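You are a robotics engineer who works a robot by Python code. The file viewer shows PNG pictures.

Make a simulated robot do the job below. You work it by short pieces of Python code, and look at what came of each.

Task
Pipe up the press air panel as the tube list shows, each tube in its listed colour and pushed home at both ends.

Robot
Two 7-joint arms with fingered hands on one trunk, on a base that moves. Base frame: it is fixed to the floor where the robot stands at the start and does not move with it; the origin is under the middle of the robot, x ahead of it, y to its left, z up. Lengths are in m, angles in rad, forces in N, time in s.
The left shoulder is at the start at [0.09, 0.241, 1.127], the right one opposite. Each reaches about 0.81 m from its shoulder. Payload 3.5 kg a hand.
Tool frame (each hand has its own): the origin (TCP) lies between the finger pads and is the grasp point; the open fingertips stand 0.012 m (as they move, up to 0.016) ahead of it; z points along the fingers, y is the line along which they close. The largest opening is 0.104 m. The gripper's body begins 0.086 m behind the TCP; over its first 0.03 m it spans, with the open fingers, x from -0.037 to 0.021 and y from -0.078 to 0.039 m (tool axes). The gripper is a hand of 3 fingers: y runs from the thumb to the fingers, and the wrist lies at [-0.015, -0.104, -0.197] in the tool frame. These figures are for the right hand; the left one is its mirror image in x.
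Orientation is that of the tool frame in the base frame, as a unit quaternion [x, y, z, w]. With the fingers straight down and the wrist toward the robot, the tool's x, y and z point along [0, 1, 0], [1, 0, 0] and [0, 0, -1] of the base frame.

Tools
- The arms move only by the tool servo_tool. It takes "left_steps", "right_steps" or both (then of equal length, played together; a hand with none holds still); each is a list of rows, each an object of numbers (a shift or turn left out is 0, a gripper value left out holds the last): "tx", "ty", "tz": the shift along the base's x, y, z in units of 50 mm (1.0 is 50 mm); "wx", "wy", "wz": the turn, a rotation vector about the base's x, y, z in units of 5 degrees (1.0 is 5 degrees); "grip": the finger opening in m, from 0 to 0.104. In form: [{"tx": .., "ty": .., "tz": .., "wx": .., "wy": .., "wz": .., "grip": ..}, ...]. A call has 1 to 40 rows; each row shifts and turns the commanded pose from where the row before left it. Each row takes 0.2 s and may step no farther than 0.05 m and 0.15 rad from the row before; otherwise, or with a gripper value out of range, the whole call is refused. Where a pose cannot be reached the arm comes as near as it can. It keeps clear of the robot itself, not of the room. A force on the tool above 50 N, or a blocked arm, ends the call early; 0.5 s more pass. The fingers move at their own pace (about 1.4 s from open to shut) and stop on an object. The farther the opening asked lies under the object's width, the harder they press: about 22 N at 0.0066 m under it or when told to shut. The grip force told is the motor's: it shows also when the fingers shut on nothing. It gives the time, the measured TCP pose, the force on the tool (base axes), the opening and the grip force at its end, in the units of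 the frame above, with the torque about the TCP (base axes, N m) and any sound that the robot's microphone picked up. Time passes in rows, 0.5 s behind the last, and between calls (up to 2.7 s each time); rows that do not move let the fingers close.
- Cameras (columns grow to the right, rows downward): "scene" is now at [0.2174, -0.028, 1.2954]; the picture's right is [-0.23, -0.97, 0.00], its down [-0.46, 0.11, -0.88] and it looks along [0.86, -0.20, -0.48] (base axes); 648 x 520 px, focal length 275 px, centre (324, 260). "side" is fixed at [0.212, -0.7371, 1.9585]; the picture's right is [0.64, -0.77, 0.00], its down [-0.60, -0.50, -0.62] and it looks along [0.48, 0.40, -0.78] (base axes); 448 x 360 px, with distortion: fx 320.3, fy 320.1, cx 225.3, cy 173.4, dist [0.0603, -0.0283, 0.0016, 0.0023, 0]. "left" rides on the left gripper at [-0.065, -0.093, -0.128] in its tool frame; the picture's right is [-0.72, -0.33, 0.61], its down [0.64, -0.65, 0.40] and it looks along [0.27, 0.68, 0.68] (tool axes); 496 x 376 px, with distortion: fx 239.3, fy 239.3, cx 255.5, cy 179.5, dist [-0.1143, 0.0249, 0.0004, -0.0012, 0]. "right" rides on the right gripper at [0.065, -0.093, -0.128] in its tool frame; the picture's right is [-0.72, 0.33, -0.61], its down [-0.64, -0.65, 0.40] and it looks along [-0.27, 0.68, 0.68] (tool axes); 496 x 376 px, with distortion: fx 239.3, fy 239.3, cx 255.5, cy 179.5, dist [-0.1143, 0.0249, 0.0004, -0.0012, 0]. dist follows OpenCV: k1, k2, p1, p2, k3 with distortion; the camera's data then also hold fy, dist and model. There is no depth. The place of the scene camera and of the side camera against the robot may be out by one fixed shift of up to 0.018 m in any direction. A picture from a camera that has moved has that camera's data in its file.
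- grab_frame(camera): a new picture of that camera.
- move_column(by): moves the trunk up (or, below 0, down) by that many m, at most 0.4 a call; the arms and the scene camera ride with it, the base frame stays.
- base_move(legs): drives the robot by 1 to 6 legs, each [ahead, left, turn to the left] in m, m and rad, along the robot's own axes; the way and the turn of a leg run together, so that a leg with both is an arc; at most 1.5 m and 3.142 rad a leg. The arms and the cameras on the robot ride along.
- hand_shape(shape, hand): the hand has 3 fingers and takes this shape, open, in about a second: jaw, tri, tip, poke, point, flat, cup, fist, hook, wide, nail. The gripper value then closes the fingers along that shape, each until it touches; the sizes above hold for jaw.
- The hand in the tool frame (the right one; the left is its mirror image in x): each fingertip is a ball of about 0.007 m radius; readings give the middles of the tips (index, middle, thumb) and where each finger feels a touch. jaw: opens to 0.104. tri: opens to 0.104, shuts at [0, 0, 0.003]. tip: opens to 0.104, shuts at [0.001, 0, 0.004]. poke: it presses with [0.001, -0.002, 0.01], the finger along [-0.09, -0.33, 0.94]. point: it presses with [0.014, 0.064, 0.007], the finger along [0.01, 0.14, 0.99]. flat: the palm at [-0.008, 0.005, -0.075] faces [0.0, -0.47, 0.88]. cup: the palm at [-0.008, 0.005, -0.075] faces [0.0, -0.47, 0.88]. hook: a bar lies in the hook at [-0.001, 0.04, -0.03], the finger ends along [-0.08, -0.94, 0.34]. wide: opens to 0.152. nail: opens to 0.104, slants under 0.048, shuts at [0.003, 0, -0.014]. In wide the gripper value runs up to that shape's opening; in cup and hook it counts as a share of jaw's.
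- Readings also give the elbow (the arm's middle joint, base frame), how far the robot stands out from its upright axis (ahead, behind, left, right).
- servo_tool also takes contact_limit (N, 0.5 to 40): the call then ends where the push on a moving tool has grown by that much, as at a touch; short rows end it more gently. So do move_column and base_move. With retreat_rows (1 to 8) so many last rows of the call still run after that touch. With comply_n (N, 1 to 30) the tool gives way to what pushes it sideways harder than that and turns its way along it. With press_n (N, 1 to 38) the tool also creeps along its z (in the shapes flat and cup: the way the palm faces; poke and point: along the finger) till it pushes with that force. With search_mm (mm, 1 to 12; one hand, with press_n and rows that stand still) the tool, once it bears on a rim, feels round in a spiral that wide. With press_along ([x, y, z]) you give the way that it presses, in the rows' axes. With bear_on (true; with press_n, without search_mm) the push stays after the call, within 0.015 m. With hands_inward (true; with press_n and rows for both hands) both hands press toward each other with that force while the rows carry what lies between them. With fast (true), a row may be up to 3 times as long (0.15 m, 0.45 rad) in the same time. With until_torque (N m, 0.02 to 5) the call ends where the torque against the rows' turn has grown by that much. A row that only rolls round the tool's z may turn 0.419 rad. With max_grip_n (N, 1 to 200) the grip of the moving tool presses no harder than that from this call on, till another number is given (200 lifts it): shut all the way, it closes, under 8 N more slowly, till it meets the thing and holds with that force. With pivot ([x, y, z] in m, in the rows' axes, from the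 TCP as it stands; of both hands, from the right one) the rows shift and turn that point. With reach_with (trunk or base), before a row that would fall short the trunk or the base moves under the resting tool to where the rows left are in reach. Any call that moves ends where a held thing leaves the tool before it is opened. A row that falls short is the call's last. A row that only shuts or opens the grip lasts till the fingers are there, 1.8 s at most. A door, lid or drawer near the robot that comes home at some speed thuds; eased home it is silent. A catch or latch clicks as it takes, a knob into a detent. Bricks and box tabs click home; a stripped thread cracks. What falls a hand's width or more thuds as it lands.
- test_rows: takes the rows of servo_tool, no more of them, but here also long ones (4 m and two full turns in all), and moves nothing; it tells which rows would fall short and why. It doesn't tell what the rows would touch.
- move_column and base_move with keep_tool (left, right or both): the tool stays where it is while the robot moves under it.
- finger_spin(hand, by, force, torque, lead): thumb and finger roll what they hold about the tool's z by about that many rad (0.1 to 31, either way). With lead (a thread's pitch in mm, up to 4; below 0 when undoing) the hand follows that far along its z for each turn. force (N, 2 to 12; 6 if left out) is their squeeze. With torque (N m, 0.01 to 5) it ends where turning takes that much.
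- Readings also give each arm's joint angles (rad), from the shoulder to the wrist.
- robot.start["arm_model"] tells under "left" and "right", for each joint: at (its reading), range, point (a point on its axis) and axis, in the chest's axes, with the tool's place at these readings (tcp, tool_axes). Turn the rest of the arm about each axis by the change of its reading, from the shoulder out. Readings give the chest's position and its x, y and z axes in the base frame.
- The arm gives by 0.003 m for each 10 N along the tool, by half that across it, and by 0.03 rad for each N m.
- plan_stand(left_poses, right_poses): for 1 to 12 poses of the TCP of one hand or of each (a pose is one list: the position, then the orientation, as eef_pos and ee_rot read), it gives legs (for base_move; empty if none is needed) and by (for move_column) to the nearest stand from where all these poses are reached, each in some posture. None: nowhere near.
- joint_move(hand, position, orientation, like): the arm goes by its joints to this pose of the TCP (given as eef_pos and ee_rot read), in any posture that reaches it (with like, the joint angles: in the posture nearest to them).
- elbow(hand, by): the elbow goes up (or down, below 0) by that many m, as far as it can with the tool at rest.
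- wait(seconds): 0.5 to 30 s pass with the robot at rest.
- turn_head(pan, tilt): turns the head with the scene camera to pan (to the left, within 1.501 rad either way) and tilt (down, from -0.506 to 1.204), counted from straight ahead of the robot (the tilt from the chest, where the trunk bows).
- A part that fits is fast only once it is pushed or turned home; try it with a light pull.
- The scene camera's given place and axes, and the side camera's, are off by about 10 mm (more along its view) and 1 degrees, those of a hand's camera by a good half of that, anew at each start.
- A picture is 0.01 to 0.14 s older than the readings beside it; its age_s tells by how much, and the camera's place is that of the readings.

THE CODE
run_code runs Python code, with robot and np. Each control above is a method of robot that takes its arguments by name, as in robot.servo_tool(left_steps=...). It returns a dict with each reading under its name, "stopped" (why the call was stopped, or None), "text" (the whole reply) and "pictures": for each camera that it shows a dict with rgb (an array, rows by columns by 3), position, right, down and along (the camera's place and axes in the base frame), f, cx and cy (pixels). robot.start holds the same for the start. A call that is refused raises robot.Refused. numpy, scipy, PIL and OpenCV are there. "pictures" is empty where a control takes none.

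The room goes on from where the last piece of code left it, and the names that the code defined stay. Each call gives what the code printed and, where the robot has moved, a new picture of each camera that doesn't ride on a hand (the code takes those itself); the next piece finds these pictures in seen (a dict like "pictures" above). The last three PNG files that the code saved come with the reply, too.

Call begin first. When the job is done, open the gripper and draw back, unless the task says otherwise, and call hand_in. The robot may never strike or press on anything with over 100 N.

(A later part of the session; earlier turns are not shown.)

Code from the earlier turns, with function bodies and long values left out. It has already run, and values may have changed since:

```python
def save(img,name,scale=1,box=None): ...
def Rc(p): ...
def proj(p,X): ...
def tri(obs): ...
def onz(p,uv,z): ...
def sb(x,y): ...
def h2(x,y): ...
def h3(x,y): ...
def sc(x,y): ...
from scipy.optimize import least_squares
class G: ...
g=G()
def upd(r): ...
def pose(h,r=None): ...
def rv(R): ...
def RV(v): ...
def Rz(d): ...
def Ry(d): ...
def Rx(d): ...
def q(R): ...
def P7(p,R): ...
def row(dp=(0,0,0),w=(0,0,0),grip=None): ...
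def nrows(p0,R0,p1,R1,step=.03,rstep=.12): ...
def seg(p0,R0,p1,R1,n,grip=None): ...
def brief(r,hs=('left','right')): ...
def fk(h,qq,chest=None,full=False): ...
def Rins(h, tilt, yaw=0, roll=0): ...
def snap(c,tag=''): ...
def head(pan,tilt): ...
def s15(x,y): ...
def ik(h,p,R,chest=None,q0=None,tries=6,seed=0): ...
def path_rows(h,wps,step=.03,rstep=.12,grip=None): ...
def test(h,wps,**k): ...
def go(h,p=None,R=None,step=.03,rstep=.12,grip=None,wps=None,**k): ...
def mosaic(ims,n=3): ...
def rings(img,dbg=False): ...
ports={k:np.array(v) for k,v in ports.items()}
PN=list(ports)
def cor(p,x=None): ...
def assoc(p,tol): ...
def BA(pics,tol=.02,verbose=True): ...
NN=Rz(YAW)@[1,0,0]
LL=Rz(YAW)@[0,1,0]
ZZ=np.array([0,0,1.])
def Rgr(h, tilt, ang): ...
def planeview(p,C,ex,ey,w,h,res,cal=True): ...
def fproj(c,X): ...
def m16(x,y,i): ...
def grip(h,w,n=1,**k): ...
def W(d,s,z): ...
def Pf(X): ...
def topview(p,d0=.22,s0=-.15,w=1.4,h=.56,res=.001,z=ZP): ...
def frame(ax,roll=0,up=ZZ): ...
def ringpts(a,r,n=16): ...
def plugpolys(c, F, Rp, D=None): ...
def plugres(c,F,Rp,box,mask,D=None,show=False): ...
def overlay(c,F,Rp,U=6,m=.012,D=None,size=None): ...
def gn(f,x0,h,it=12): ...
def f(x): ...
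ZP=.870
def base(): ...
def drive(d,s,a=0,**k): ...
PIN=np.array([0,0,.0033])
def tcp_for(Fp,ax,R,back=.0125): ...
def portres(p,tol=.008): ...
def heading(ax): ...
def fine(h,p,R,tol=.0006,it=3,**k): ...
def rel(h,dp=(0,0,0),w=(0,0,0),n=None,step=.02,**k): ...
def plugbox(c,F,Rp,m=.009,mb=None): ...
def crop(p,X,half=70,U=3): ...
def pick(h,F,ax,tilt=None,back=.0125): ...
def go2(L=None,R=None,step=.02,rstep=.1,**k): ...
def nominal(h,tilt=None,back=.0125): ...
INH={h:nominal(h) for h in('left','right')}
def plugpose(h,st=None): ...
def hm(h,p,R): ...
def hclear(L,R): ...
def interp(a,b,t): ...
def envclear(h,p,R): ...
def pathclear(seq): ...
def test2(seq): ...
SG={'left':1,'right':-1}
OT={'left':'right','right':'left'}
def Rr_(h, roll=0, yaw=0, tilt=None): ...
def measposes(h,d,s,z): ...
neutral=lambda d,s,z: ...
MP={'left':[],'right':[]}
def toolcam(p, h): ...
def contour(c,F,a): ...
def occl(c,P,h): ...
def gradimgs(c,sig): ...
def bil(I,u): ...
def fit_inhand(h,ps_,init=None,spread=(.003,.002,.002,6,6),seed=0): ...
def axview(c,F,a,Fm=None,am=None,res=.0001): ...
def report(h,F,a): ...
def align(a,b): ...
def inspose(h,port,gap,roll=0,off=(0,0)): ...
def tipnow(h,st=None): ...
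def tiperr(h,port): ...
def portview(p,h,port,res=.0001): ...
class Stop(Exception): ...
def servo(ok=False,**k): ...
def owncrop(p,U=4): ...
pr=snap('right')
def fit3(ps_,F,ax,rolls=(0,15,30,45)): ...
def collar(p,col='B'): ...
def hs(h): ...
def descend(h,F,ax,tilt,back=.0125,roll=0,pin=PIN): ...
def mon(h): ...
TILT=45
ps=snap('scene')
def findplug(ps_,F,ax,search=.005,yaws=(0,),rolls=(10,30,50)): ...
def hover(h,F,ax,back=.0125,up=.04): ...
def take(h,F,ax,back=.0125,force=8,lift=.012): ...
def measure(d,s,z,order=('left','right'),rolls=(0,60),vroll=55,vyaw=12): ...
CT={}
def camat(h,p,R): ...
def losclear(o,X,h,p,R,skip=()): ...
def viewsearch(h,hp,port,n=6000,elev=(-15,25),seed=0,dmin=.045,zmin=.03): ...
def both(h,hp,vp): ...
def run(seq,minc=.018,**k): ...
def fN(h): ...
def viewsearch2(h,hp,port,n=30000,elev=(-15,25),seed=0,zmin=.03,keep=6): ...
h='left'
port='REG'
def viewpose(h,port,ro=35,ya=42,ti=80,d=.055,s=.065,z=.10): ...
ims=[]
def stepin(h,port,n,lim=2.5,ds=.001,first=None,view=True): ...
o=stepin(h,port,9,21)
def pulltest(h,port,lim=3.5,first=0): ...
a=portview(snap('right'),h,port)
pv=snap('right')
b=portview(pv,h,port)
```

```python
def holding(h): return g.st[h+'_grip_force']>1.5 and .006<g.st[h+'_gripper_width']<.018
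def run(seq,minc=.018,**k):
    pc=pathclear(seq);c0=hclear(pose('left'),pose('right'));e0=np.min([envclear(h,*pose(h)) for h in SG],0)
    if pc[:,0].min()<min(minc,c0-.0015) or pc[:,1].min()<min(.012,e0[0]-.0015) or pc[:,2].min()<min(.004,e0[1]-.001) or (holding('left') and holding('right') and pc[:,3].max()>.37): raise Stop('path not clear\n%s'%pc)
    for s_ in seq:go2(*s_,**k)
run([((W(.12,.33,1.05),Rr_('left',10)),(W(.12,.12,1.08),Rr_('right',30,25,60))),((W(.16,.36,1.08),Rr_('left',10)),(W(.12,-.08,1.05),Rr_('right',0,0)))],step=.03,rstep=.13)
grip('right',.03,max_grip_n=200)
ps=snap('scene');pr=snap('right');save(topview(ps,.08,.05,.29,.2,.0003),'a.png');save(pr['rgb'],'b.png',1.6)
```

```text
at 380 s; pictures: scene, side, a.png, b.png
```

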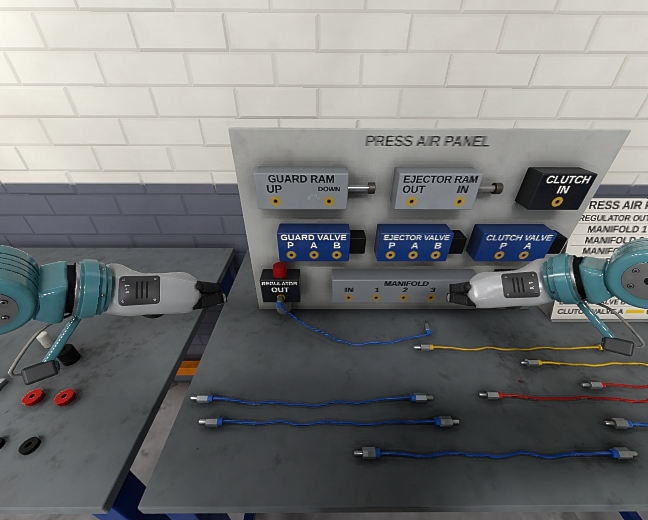

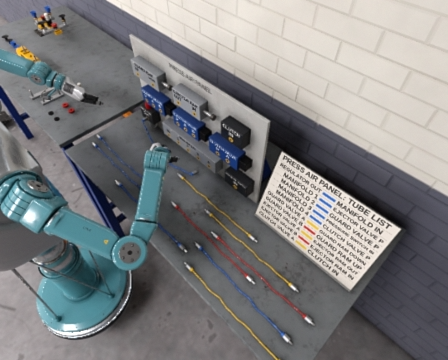

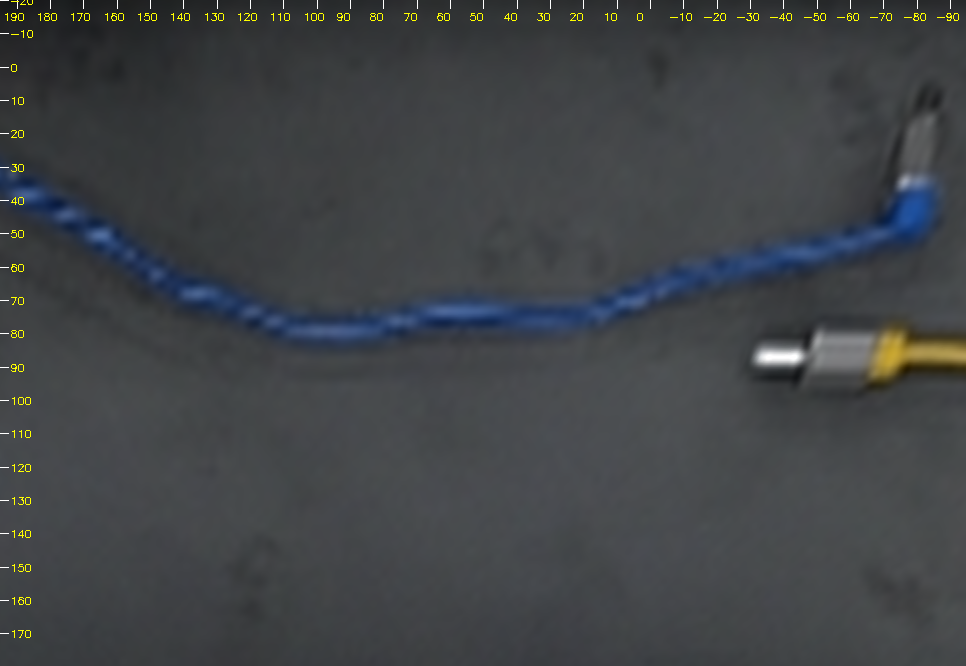

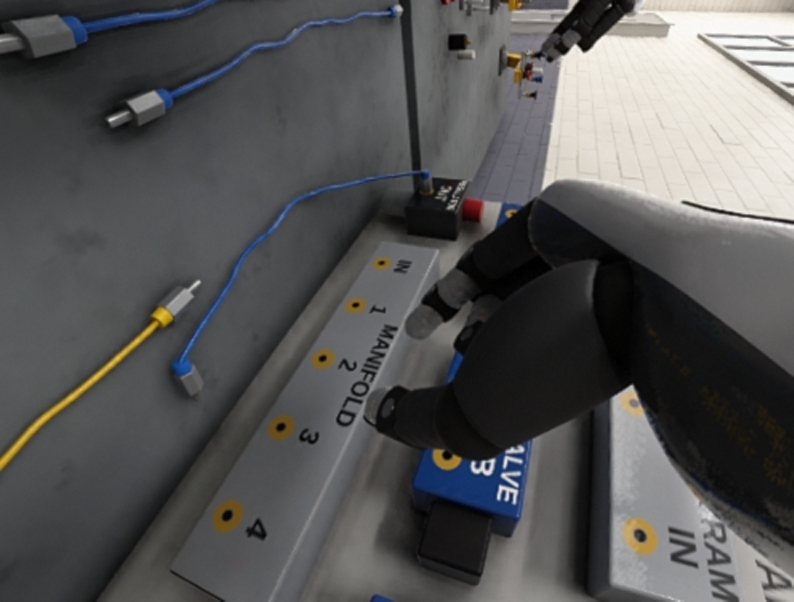

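```python
def take(h,F,ax,back=.0125,force=200,lift=.012,up=0.):
    R=Rins(h,TILT,heading(ax));pg=tcp_for(F,ax,R,back)
    p0,R0=pose(h);mid=np.r_[pg[:2],pg[2]+.025]
    n=nrows(p0,R0,mid,R,.012,.08)
    servo(**{h+'_steps':seg(p0,R0,mid,R,n)+[row([0,0,-.007])]*2})
    e=pg+[0,0,.011]-pose(h)[0]
    r=servo(**{h+'_steps':[row(e*[.5,.5,1])]+[row([0,0,-.0033])]*3+[row([0,0,-.001])]*8},contact_limit=2.5)
    dz=pose(h)[0][2]-pg[2]
    print('touch at',((pose(h)[0]-pg)*1000).round(1),bool(r['stopped']),r.get(h+'_touch'),r[h+'_ft_force'],r[h+'_gripper_width'])
    if dz>.001 or not r['stopped']: raise Stop('touch height unexpected')
    ims.append(owncrop(snap(h)))
    servo(**{h+'_steps':([row([0,0,up])] if up else [])+[row(grip=0.),row(),row()]},max_grip_n=force);hs(h);mon(h)
    rel(h,[0,0,lift],step=.004);mon(h)
    if g.st[h+'_gripper_width']<.008: raise Stop('no plug in hand')
h='right';ims=[]
F,ax,im=findplug([pr,ps],W(.015,-.082,ZP),Rz(-10)@NN,.0025)
hp=hover(h,F,ax,up=.035);hp=(hp[0]-NN*.02,hp[1]);print(pathclear([(None,hp)]))
go(h,*hp);p=snap(h);F,ax,im2=findplug([p],F,ax,.0025);save(np.hstack([im,im2]),'a.png')
print(envclear(h,*hover(h,F,ax,up=.025)))
take(h,F,ax);save(mosaic(ims,3),'b.png')
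```

```text
plug [array([ 0.0187, -0.0841]), array([ 0.0178, -0.0835])] yaw -8.8 roll 34 e 11.5
[[0.358 0.041 0.034 0.486]]
plug [array([ 0.0192, -0.0851])] yaw -10.1 roll 37 e 15.6
(np.float64(0.020917692499266383), np.float64(0.023505025253169443))
touch at [ 0.4  0.2 -2.3] True [[0.0039, 0.0238, 0.0137], None, [0.0028, -0.026, 0.0112]] [0.3, 0.2, 0.5] 0.0283
right t 386.8 dsz [ 0.0326 -0.0828  0.8723] F [0.2, 0.04, 1.23] w 0.0083 gf 13.7 touch [[0.0008, 0.0096, 0.0075], None, [0.0004, -0.0076, 0.0043]]
  t 386.8 collar [248.92 214.6 ] gf 13.7 w 0.0083 [[0.0008, 0.0096, 0.0075], None, [0.0004, -0.0076, 0.0043]]
  t 387.9 collar [249.13 214.63] gf 10.0 w 0.0106 [[0.0014, 0.0081, 0.004], None, [-0.0003, -0.0078, 0.0024]]
at 388 s; pictures: scene, side, a.png, b.png
```

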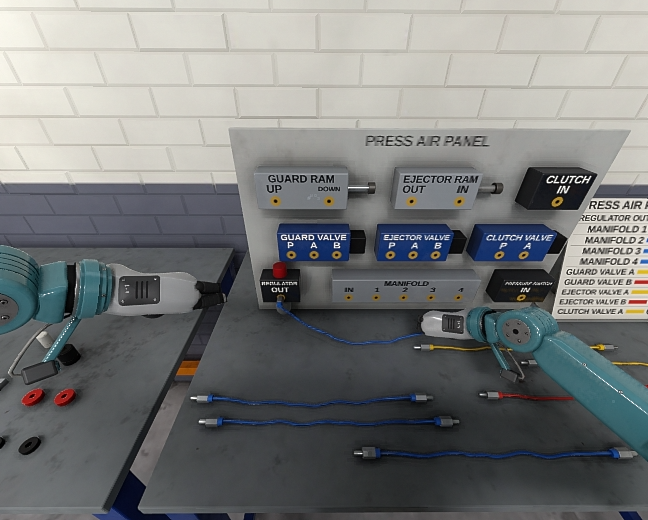

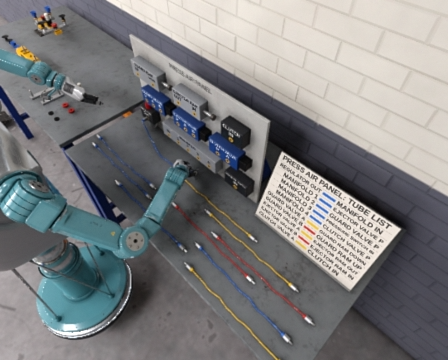

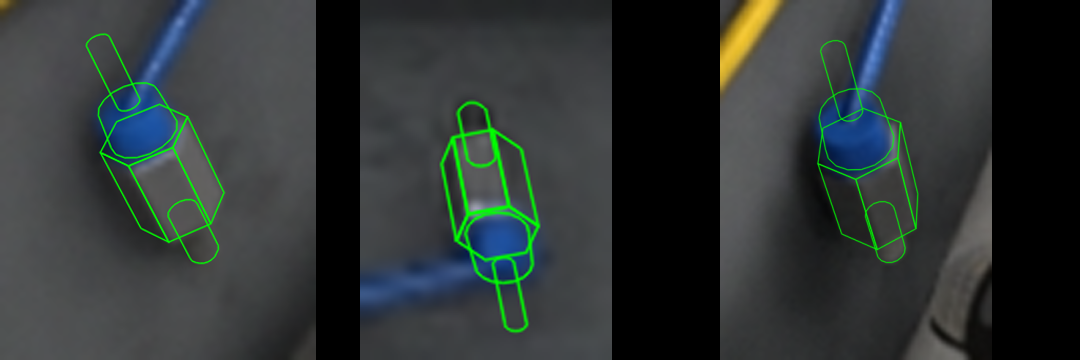

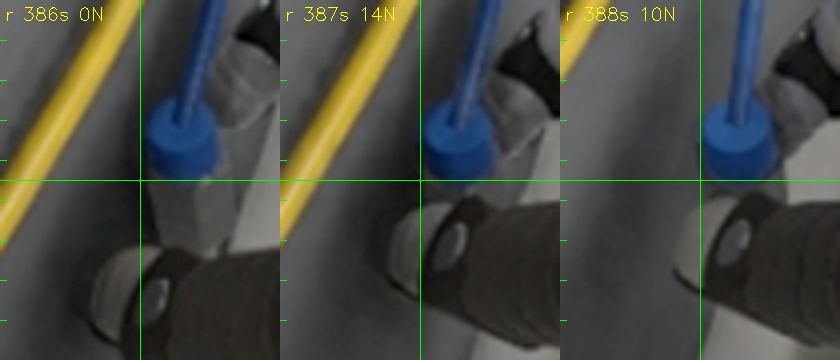

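```python
def camshift(p,tol=.008):
    if 'rings' not in p:p['rings']=rings(p['rgb'])
    a=assoc(p,tol)
    if len(a)<3:return None
    c=cor(p);X=np.array([ports[PN[j]] for j,_,_ in a]);uv=np.array([d for _,d,_ in a])
    s=least_squares(lambda x:(fproj(c,X+x/1000)-uv).ravel(),np.zeros(3),loss='soft_l1',f_scale=.3)
    return len(a),np.array([-s.x@NN,s.x@LL,s.x[2]]).round(1)
for p in [p for p in g.pics if p['cam']=='scene' and p['st']['time']>60]:print(p['st']['time'],camshift(p),end=' | ')
print();print(camshift(pr))
rel('right',-NN*.06+ZZ*.03+LL*.03)
run([((W(.12,.24,1.05),Rr_('left',40,10)),(W(.15,.08,1.0),Rr_('right',0,0)))],step=.03,rstep=.13)
im=measure(.10,.17,1.04,order=('right',),rolls=(0,60));save(im,'a.png');mon('right')
```

```text
64.6 (20, array([-1.7, -0.8, -0. ])) | 65.8 (20, array([ 1. , -1. ,  0.4])) | 67.2 (19, array([-1.5,  0.1, -0.3])) | 68.4 (20, array([1.6, 0.4, 0.2])) | 69.6 (20, array([-0. , -0. , -0.1])) | 86.1 (13, array([-0.4,  0. , -0.3])) | 92.8 (13, array([-0.4,  0. , -0.3])) | 99.9 (13, array([-0.4,  0. , -0.3])) | 106.1 (13, array([-0.4,  0. , -0.3])) | 115.5 (20, array([ 0.8,  0.2, -0.1])) | 116.9 (14, array([-2.4,  0.7, -0. ])) | 120.4 (20, array([-0.6, -0.2,  0.3])) | 136.7 (20, array([-0.7, -0.1,  0.4])) | 150.9 (12, array([-0.6, -0.2,  0.2])) | 173.5 (12, array([-0.7, -0.2,  0.4])) | 180.8 (14, array([-0.7, -0.2,  0.1])) | 293.1 (20, array([-0.6, -0.1,  0.3])) | 380.3 (17, array([-0.8, -0.2,  0.3])) | 
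(6, array([ 0.8, -0.9,  0.8]))
right off by 0.0039 0.008
right tip vs nominal (fwd,left,up) mm [ 1.6  4.3 -2.4] yaw -0.3 pitch up -0.9
  t 394.5 collar [247.88 216.91] gf 9.8 w 0.0111 [[0.0004, 0.0075, 0.004], None, [0.0013, -0.0087, 0.004]]
at 394 s; pictures: scene, side, a.png
```

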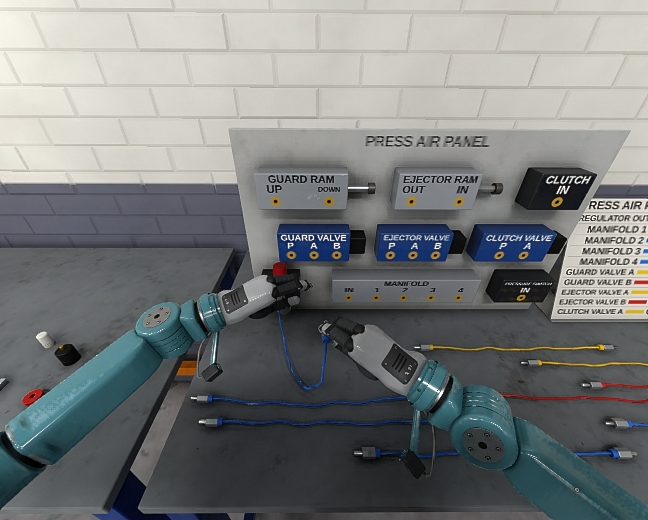

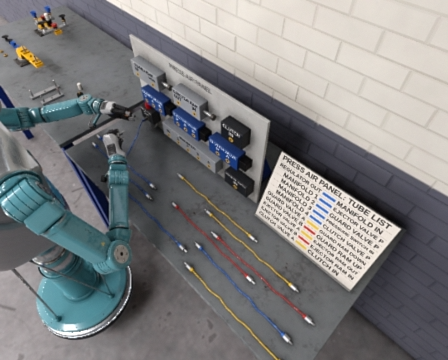

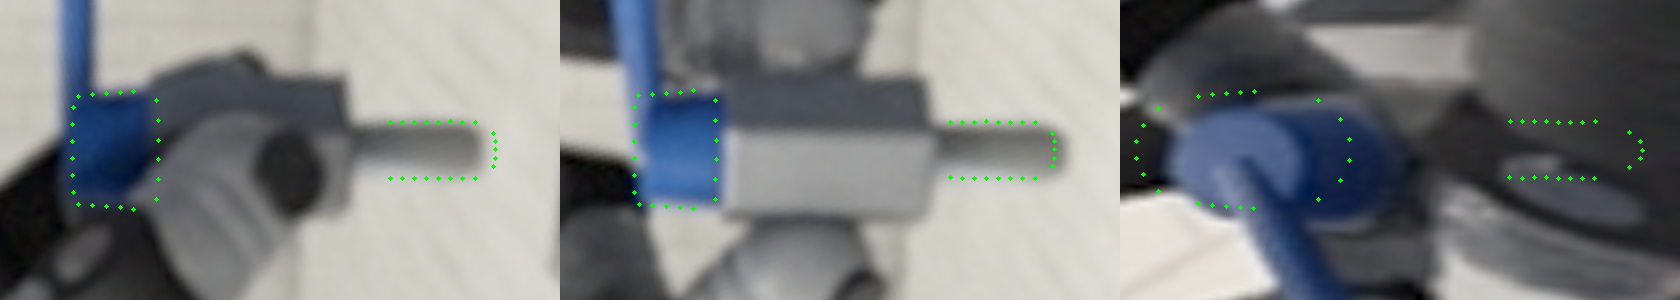

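```python
def settle(t=.8): return upd(robot.wait(seconds=t))
def edgescore(c,Gi,vi,F,a,only=None):
    u,n,T,_=contour(c,F,a)
    if len(T)!=len(vi):vi=np.ones(len(T),bool)
    gv=[np.linalg.norm(bil(gx,u)*n[:,:1]+bil(gy,u)*n[:,1:],axis=1) for gx,gy in Gi]
    w=vi if only is None else vi&(T==only)
    return np.sum(np.sqrt(np.where(T==0,gv[0]+.3*gv[1],gv[1])+1)*w)
def cem(f,sd,stages,floor,seed=0,n=150):
    rng=np.random.default_rng(seed);mu=np.zeros(len(sd));sd=np.array(sd,float)
    for arg,its in stages:
        for _ in range(its):
            Xs=mu+rng.normal(size=(n,len(sd)))*sd;sc=np.array([f(x,arg) for x in Xs]);el=Xs[np.argsort(-sc)[:15]];mu=el.mean(0);sd=el.std(0)*1.15+floor
    return mu
def fit_views(h,ps_):
    F0,a0,u0=nominal(h);B=frame(a0,0,u0);cs=[toolcam(p,h) for p in ps_];Cn=F0-a0*.006
    def un(x,i):
        a=B@Rz(x[3])@Ry(x[4])@[1,0,0];return Cn+B@x[:3]+a*(.008+(x[5] if i else -x[5])),a
    vis=[~occl(c,contour(c,F0,a0)[3],h) for c in cs]
    f=lambda x,Gs:sum(edgescore(c,Gi,vi,*un(x,i)) for i,(c,Gi,vi) in enumerate(zip(cs,Gs,vis)))
    x=cem(f,[.002,.002,.002,5,5,.0007],[([gradimgs(c,1.3) for c in cs],5),([gradimgs(c,.6) for c in cs],6)],np.array([.00005]*3+[.1,.1,.00005]))
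    F=(un(x,0)[0]+un(x,1)[0])/2;return F,un(x,0)[1],[axview(c,*un(x,i),*un(x,i)) for i,c in enumerate(cs)]
def owncam(p):
    h=p['cam'];c=dict(p);c['position']=OWN[h][0];c['right'],c['down'],c['along']=OWN[h][1].T;return c
def setown():
    global OWN;OWN={}
    for h in SG:
        cs=[toolcam(p,h) for p in g.pics if p['cam']==h and p['st']['time']>200]
        OWN[h]=(np.median([c['position'] for c in cs],0),RV(np.median([rv(Rc(c)@Rc(cs[0]).T) for c in cs],0))@Rc(cs[0]))
        CT[h]=(OWN[h][0],OWN[h][1],CT[h][2])
setown()
def fit_own(p,a,ylat=-.0005):
    h=p['cam'];c=owncam(p);F0,a0,u0=nominal(h);Pn=PIN+[0,ylat,0]
    un=lambda x:Pn+a*(.0135+x[0])+u0*x[1]
    vi=np.ones(len(contour(c,un([0,0]),a)[2]),bool)
    x=cem(lambda x,Gi:edgescore(c,Gi,vi,un(x),a,1),[.002,.0012],[(gradimgs(c,1.2),3),(gradimgs(c,.6),4)],np.array([.00003]*2),n=100)
    F=un(x);return F,axview(c,F,a,F,a)
def measure(d,s,z,order=('left','right'),rolls=(0,60),vroll=55,vyaw=12):
    out=[]
    for n_,h in enumerate(order):
        v=OT[h];sg=SG[h];ps_=[]
        Rv=Rr_(v,vroll,vyaw);pv=W(d,s-sg*.045,z)
        ph=pv+Rv@np.array([.097*(1 if v=='right' else -1),.045,-.022])
        if n_: run([((W(d+.045,s+.07,z),Rr_('left',55,6)),(W(d+.045,s-.07,z),Rr_('right',55,6)))],step=.025,rstep=.13)
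        for k,ro in enumerate(rolls if n_==0 else rolls[::-1]):
            run([both(h,(ph,Rr_(h,ro,0)),(pv,Rv))],step=.025,rstep=.13);settle();ps_.append(snap(v))
            if ro==0:g.own[h]=snap(h)
        MP[h]=ps_
    for h in order:
        F,a,im=fit_views(h,MP[h]);report(h,F,a);g.Fv[h]=F
        F2,im2=fit_own(g.own[h],a);report(h,F2,a);INH[h]=(F2,a,nominal(h)[2]);out+=im+[im2]
    return mosaic(out,3)
g.Fv={}
im=measure(.10,.17,1.04,order=('right',),rolls=(60,0));save(im,'a.png');mon('right');print(OWN)
```

```text
right off by 0.0047 0.009
right tip vs nominal (fwd,left,up) mm [ 0.8 -0.9 -0.7] yaw 0.3 pitch up -1.5
right tip vs nominal (fwd,left,up) mm [ 0.5  0.6 -2. ] yaw 0.3 pitch up -1.5
  t 398.9 collar [247.29 213.53] gf 9.7 w 0.0104 [[0.0016, 0.0084, 0.004], None, [0.0016, -0.0077, 0.0041]]
{'left': (array([-0.0597, -0.0913, -0.1324]), array([[-0.7255,  0.6347,  0.2661],
       [-0.3249, -0.6567,  0.6805],
       [ 0.6067,  0.4072,  0.6827]])), 'right': (array([ 0.0613, -0.0896, -0.1207]), array([[-0.714 , -0.6453, -0.2717],
       [ 0.3317, -0.6535,  0.6804],
       [-0.6166,  0.3957,  0.6806]]))}
at 399 s; pictures: scene, side, a.png
```

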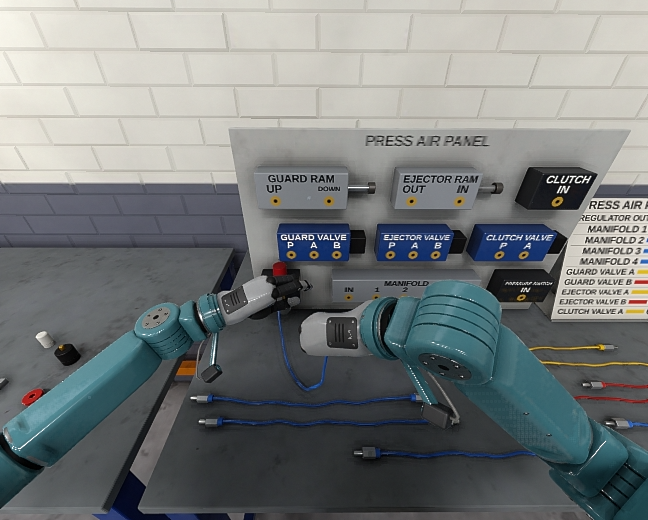

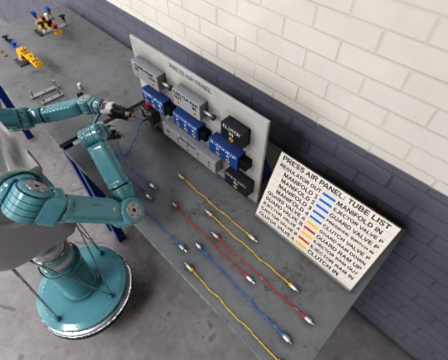

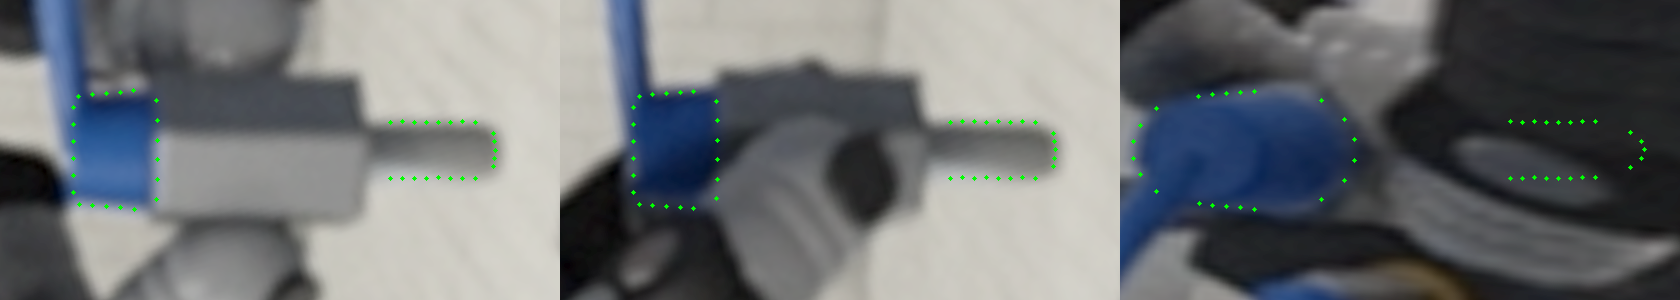

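```python
g.ins=[]
def heard(r): return [ln for ln in r['text'].split('\n') if 'heard' in ln]
def approach(h,port,roll=0,off=(0,0),gap=.003):
    p0,R0=pose(h);p1,R1=inspose(h,port,gap+.003,roll,off);n=nrows(p0,R0,p1,R1,.005,.04)
    r=servo(**{h+'_steps':seg(p0,R0,p1,R1,n)+[row()]*2},contact_limit=3)
    if r['stopped']: raise Stop('touched on approach')
    es=[]
    for i in range(3):
        servo(**{h+'_steps':[row(NN*.001),row()]});es.append(tiperr(h,port)[0]+[2-i,0,0]*np.array([-1,0,0]))
    e=np.mean(es,0)/1000-[gap,off[0],off[1]];print('approach err',(e*1000).round(1),np.std(es,0).round(1),tiperr(h,port)[1])
    servo(**{h+'_steps':[row(NN*e[0]-LL*e[1]-ZZ*e[2]),row()]})
def push(h,port,fmax=22):
    log=[];snapd=False;f0=fN(h)*0
    for i in range(30):
        dep=-tiperr(h,port)[0][0];f=log[-1][1] if log else f0
        ds=.0015 if (dep<6 and f[0]<1.2) else .001 if dep<6 else .002
        r=servo(**{h+'_steps':[row(NN*ds/2)]*2+[row()]*2});f=fN(h);e,_=tiperr(h,port);log.append((e,f));print(' ',e,f,r[h+'_grip_force'],end=';')
        if any('snap' in x or 'click' in x for x in heard(r)):snapd=True;break
        if r.get(h+'_touch') is None: raise Stop('lost plug')
        if f[0]>4.5 and -e[0]<4.5: print('\nRIM');return 'rim'
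        if f[0]>fmax or -e[0]>19: print('\nNO SNAP');return 'nosnap'
    print();g.ins.append((h,port,log));return 'snap' if snapd else 'none'
def finish(h,port):
    f=fN(h)[0]
    r=servo(**{h+'_steps':[row(NN*.001)]*2+[row()]*2});f=fN(h)[0];print('home',tiperr(h,port)[0],fN(h))
    servo(**{h+'_steps':[row(-NN*max(f,0)*.0005/2)]*2+[row()]*2});print('eased',tiperr(h,port)[0],fN(h))
    ok=False
    for i in range(6):
        servo(**{h+'_steps':[row(-NN*.0012)]+[row()]*3});f=fN(h);print('pull',tiperr(h,port)[0],f)
        if f[0]<-3:ok=True;break
    if not ok: raise Stop('pull test failed')
    servo(**{h+'_steps':[row(NN*.0015),row(grip=.028),row()]})
h='right';port='MIN'
INH[h]=((INH[h][0]+g.Fv[h])/2,INH[h][1],INH[h][2])
run([both(h,(W(.15,.10,.99),Rr_(h,0)),viewpose(h,port,s=.13,z=.11,d=.07)),both(h,inspose(h,port,.018),viewpose(h,port,s=.09,z=.11,d=.065))],step=.025,rstep=.13)
approach(h,port);ims=[];mon(h);a=portview(snap('left'),h,port)
res=push(h,port);print(res);b=portview(snap('left'),h,port);save(np.hstack([a,b]),'a.png')
```

```text
approach err [-0.4 -0.8  0.2] [0.5 0.4 0.4] [ 0.2 -0.1]
  t 404.9 collar [246.57 213.19] gf 9.8 w 0.0098 [[0.0017, 0.0092, 0.0042], None, [0.0018, -0.0084, 0.0034]]
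  [ 1.5  0.8 -0.2] [-0.2 -0.1 -0.1] 9.4;  [-0.1  0.3 -0.7] [0.2 0.1 0.2] 9.6;  [ 0.2  0.1 -1. ] [ 2.5 -0.2 -0.5] 19.4;  [-0.2  0.2 -0.9] [ 3.   0.1 -0.5] 22.3;  [-0.3  0.  -1.3] [5.1 0.  0.6] 22.0;
RIM
rim
at 410 s; pictures: scene, side, a.png
```

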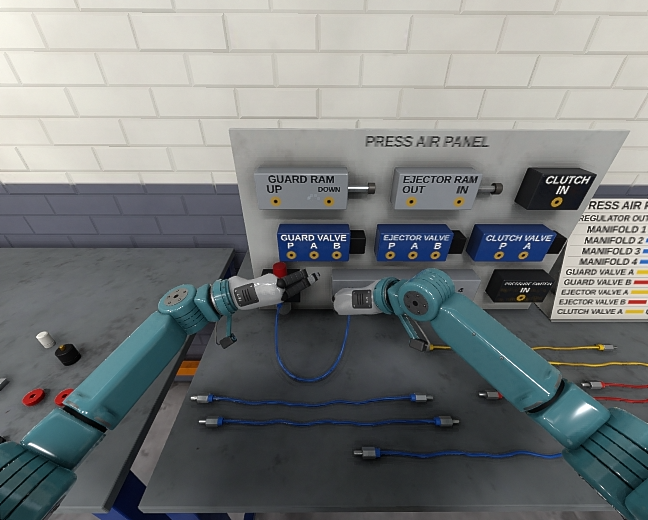

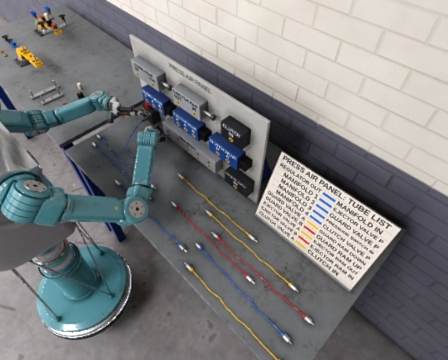

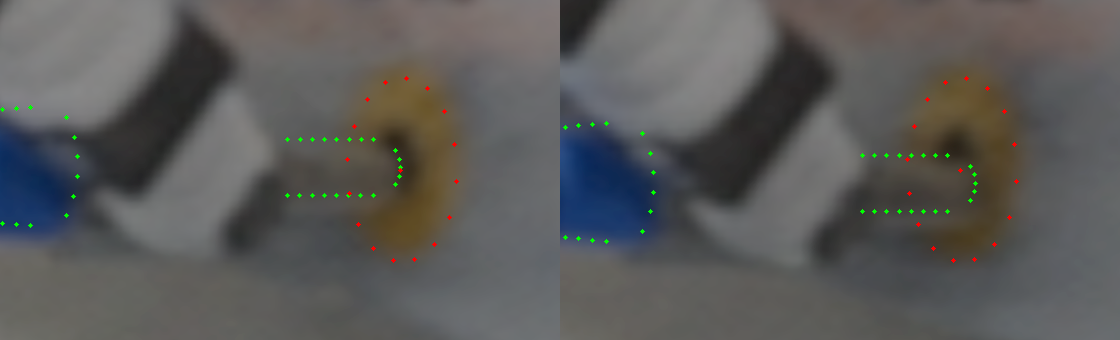

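```python
servo(right_steps=[row(-NN*.004),row(ZZ*.0024),row()]);a=portview(snap('left'),h,port);mon(h)
res=push(h,port);print(res);b=portview(snap('left'),h,port);save(np.hstack([a,b]),'a.png')
```

```text
t 411.2 collar [246.75 211.49] gf 10.5 w 0.0112 [[0.0009, 0.0074, 0.0034], None, [0.0012, -0.0068, 0.0027]]
  [-0.3  0.1  1.7] [ 0.4 -0.3 -0.2] 10.3;  [-2.6  0.8  2.8] [ 0.7 -0.4  0.1] 10.2;  [-3.  -0.5  1.9] [ 0.9 -2.   0.3] 11.5;  [-3.3 -0.4  2.4] [ 1.9 -1.3 -0.1] 21.4;  [-5.  -0.7  2.6] [ 2.5 -1.5  0.8] 22.5;  [-4.8  0.1  2.2] [ 3.4 -1.5  0.4] 21.6;  [-5.5 -0.8  2.7] [ 4.3 -1.3  0.6] 21.6;  [-8.8 -1.4  2.2] [ 3.1 -0.9  0.6] 22.6;  [-8.9 -0.8  3.2] [ 4.7 -0.8  0.9] 22.5;  [-9.4 -0.5  3.3] [ 8.  -1.4  2. ] 22.3;  [-11.2  -1.1   3.4] [10.3 -2.3  1.9] 21.7;  [-11.4   0.    4. ] [12.5 -3.1  3.4] 22.3;  [-12.6   0.3   3.1] [15.5 -4.   3.6] 21.5;SOUND: heard: snap
  [-16.9  -0.1   3.1] [11.2 -3.9  2.6] 22.0;
snap
at 425 s; pictures: scene, side, a.png
```

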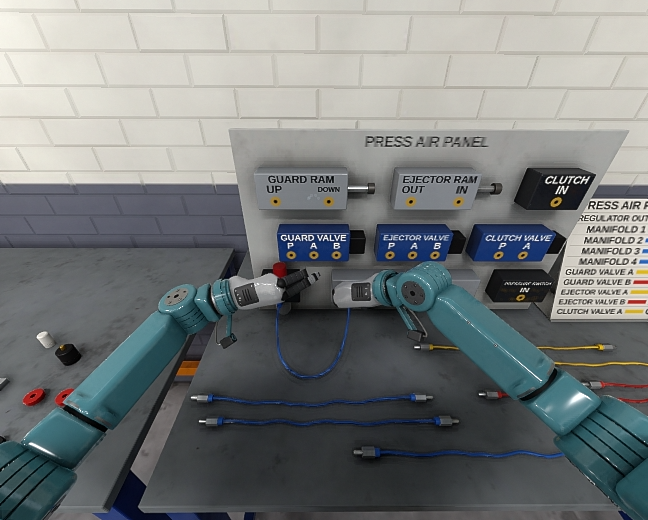

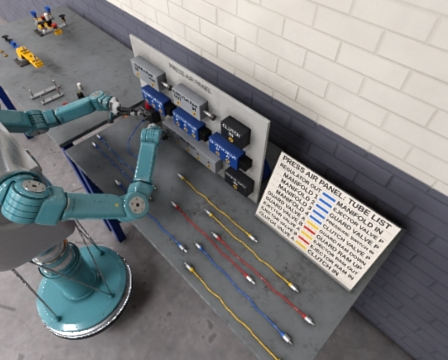

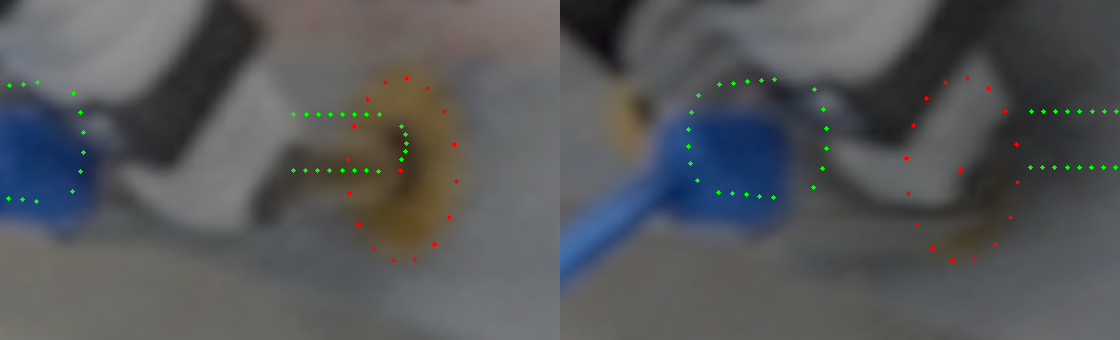

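```python
f=fN(h)[0];servo(right_steps=[row(-NN*.0025)]*2+[row()]*2);print(tiperr(h,port)[0],fN(h))
for i in range(6):
    servo(right_steps=[row(-NN*.0012)]+[row()]*3);f=fN(h);print('pull',tiperr(h,port)[0],f,g.st.get('right_touch'))
    if f[0]<-3:break
servo(right_steps=[row(NN*.0015),row(grip=.028),row()])
run([(viewpose(h,port,s=.15,z=.11,d=.09),None)]);rel(h,-NN*.04+ZZ*.04-LL*.02);settle()
pv=snap('left');save(portview(pv,h,port),'a.png');save(pv['rgb'],'b.png',1.5);g.done['MIN']='B1'
```

```text
[-16.4   0.5   2.7] [ 3.7 -2.5  2.1]
pull [-14.6  -1.8   3.6] [ 1.9 -3.1  2.5] [[0.0021, 0.0062, 0.0034], None, [-0.0012, -0.0074, 0.0053]]
Traceback (most recent call last):
  File "code63", line 4, in <module>
    servo(right_steps=[row(-NN*.0012)]+[row()]*3);f=fN(h);print('pull',tiperr(h,port)[0],f,g.st.get('right_touch'))
    ~~~~~^^^^^^^^^^^^^^^^^^^^^^^^^^^^^^^^^^^^^^^^
  File "code33", line 9, in servo
    raise Stop(r['stopped'])
Stop: stopped in row 4 (right hand): the held thing left the tool; the commanded pose is now the measured one
at 428 s; pictures: scene, side
```

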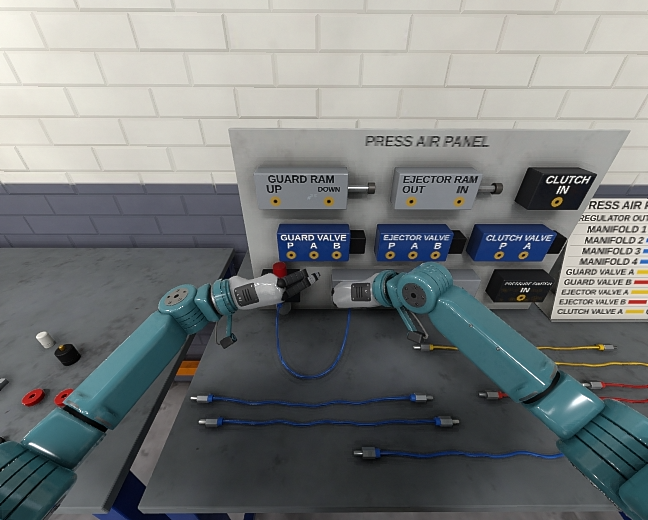

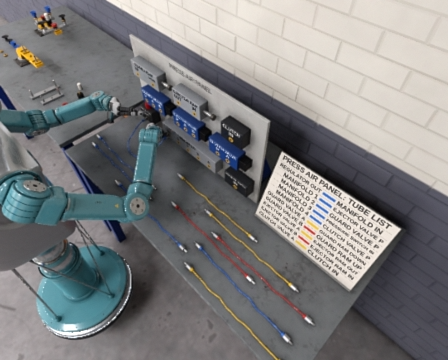

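```python
grip(h,.028);run([(viewpose(h,port,s=.10,z=.11,d=.07),None)])
R=Rr_(h,0);ims=[];vv=[]
for dz in(.001,-.001,-.003,-.005):
    p=ports[port]-NN*.0135+ZZ*dz-R@PIN
    go(h,p,R,step=.005);settle(.5);e=p-pose(h)[0];servo(right_steps=[row(e*.6),row(),row()])
    r=upd(robot.wait(seconds=1));f0=fN(h);pin=(Pf(pose(h)[0]+pose(h)[1]@PIN)-Pf(ports[port]))*1000
    servo(right_steps=[row(grip=0.),row(),row()]);r=upd(robot.wait(seconds=1));f1=fN(h);mon(h);vv.append(portview(snap('left'),h,port))
    r=upd(robot.wait(seconds=5));f2=fN(h);mon(h)
    print(dz,'pin',pin.round(1),f0,f1,f2,r['right_fingertips'])
    if dz==-.001:
        for i in range(6):
            servo(right_steps=[row(-NN*.001)]+[row()]*3);f=fN(h);print('pull',f)
            if f[0]<-3:break
        servo(right_steps=[row(NN*.001*(i+1))])
    grip(h,.028)
save(mosaic(ims,4),'a.png');save(mosaic(vv,2),'b.png')
```

```text
t 435.7 collar [245.04 215.43] gf 22.2 w 0.0064 [[0.0019, 0.0073, 0.0045], None, [0.0009, -0.0079, 0.0039]]
  t 440.7 collar [245.25 215.59] gf 22.1 w 0.0064 [[0.0013, 0.0072, 0.0047], None, [0.0011, -0.0085, 0.0043]]
0.001 pin [14.7 -0.8  1.1] [ 0.  -0.2 -0.3] [-0.7  0.4  2.2] [-0.4  0.5  2. ] [[0.0017, 0.0114, 0.0043], [-0.0085, -0.0023, -0.0592], [-0.0003, -0.0126, 0.0038]]
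  t 448.0 collar [250.28 214.  ] gf 22.2 w 0.0101 [[0.0024, 0.0076, 0.0032], None, [-0.0001, -0.0082, 0.0035]]
  t 453.0 collar [249.78 213.82] gf 22.0 w 0.0101 [[0.0007, 0.0081, 0.0034], None, [0.0007, -0.0075, 0.0028]]
-0.001 pin [12.4 -0.3 -2. ] [ 0.1 -0.  -0. ] [-1.  -1.3  0.5] [-1.9 -1.5  1. ] [[0.0032, 0.0113, 0.0035], [-0.0079, -0.0034, -0.0589], [0.0014, -0.013, 0.0032]]
pull [-4.7 -0.9  1. ]
  t 462.0 collar [259.24 214.45] gf 22.1 w 0.0079 [[-0.0007, 0.0059, 0.0021], None, [0.0001, -0.0074, 0.0008]]
  t 467.0 collar [259.23 214.3 ] gf 22.3 w 0.0078 [[-0.0004, 0.006, 0.0018], None, [-0.0002, -0.0068, 0.001]]
-0.003 pin [13.3 -0.3 -3.5] [-0.2  0.1 -0.1] [ 0.3  0.3 -3.4] [ 0.3 -0.4 -4. ] [[0.0026, 0.009, 0.0036], [-0.0082, -0.0033, -0.0599], [0.0015, -0.0123, 0.0014]]
  t 475.2 collar None gf 22.2 w 0.0066 [[-0.0003, 0.004, -0.0054], None, [0.0014, -0.005, -0.0059]]
  t 480.2 collar None gf 22.0 w 0.0053 [[0.0007, 0.0035, -0.0054], None, [0.0005, -0.0055, -0.0059]]
-0.005 pin [14.6  0.6 -4.6] [ 0.1 -0.2  0.2] [-0.3 -0.2 -3.3] [  2.6  -1.2 -11. ] [[0.0037, 0.0035, 0.0024], [-0.0092, -0.0024, -0.0591], [0.0041, -0.0069, 0.0008]]
at 484 s; pictures: scene, side, a.png, b.png
```

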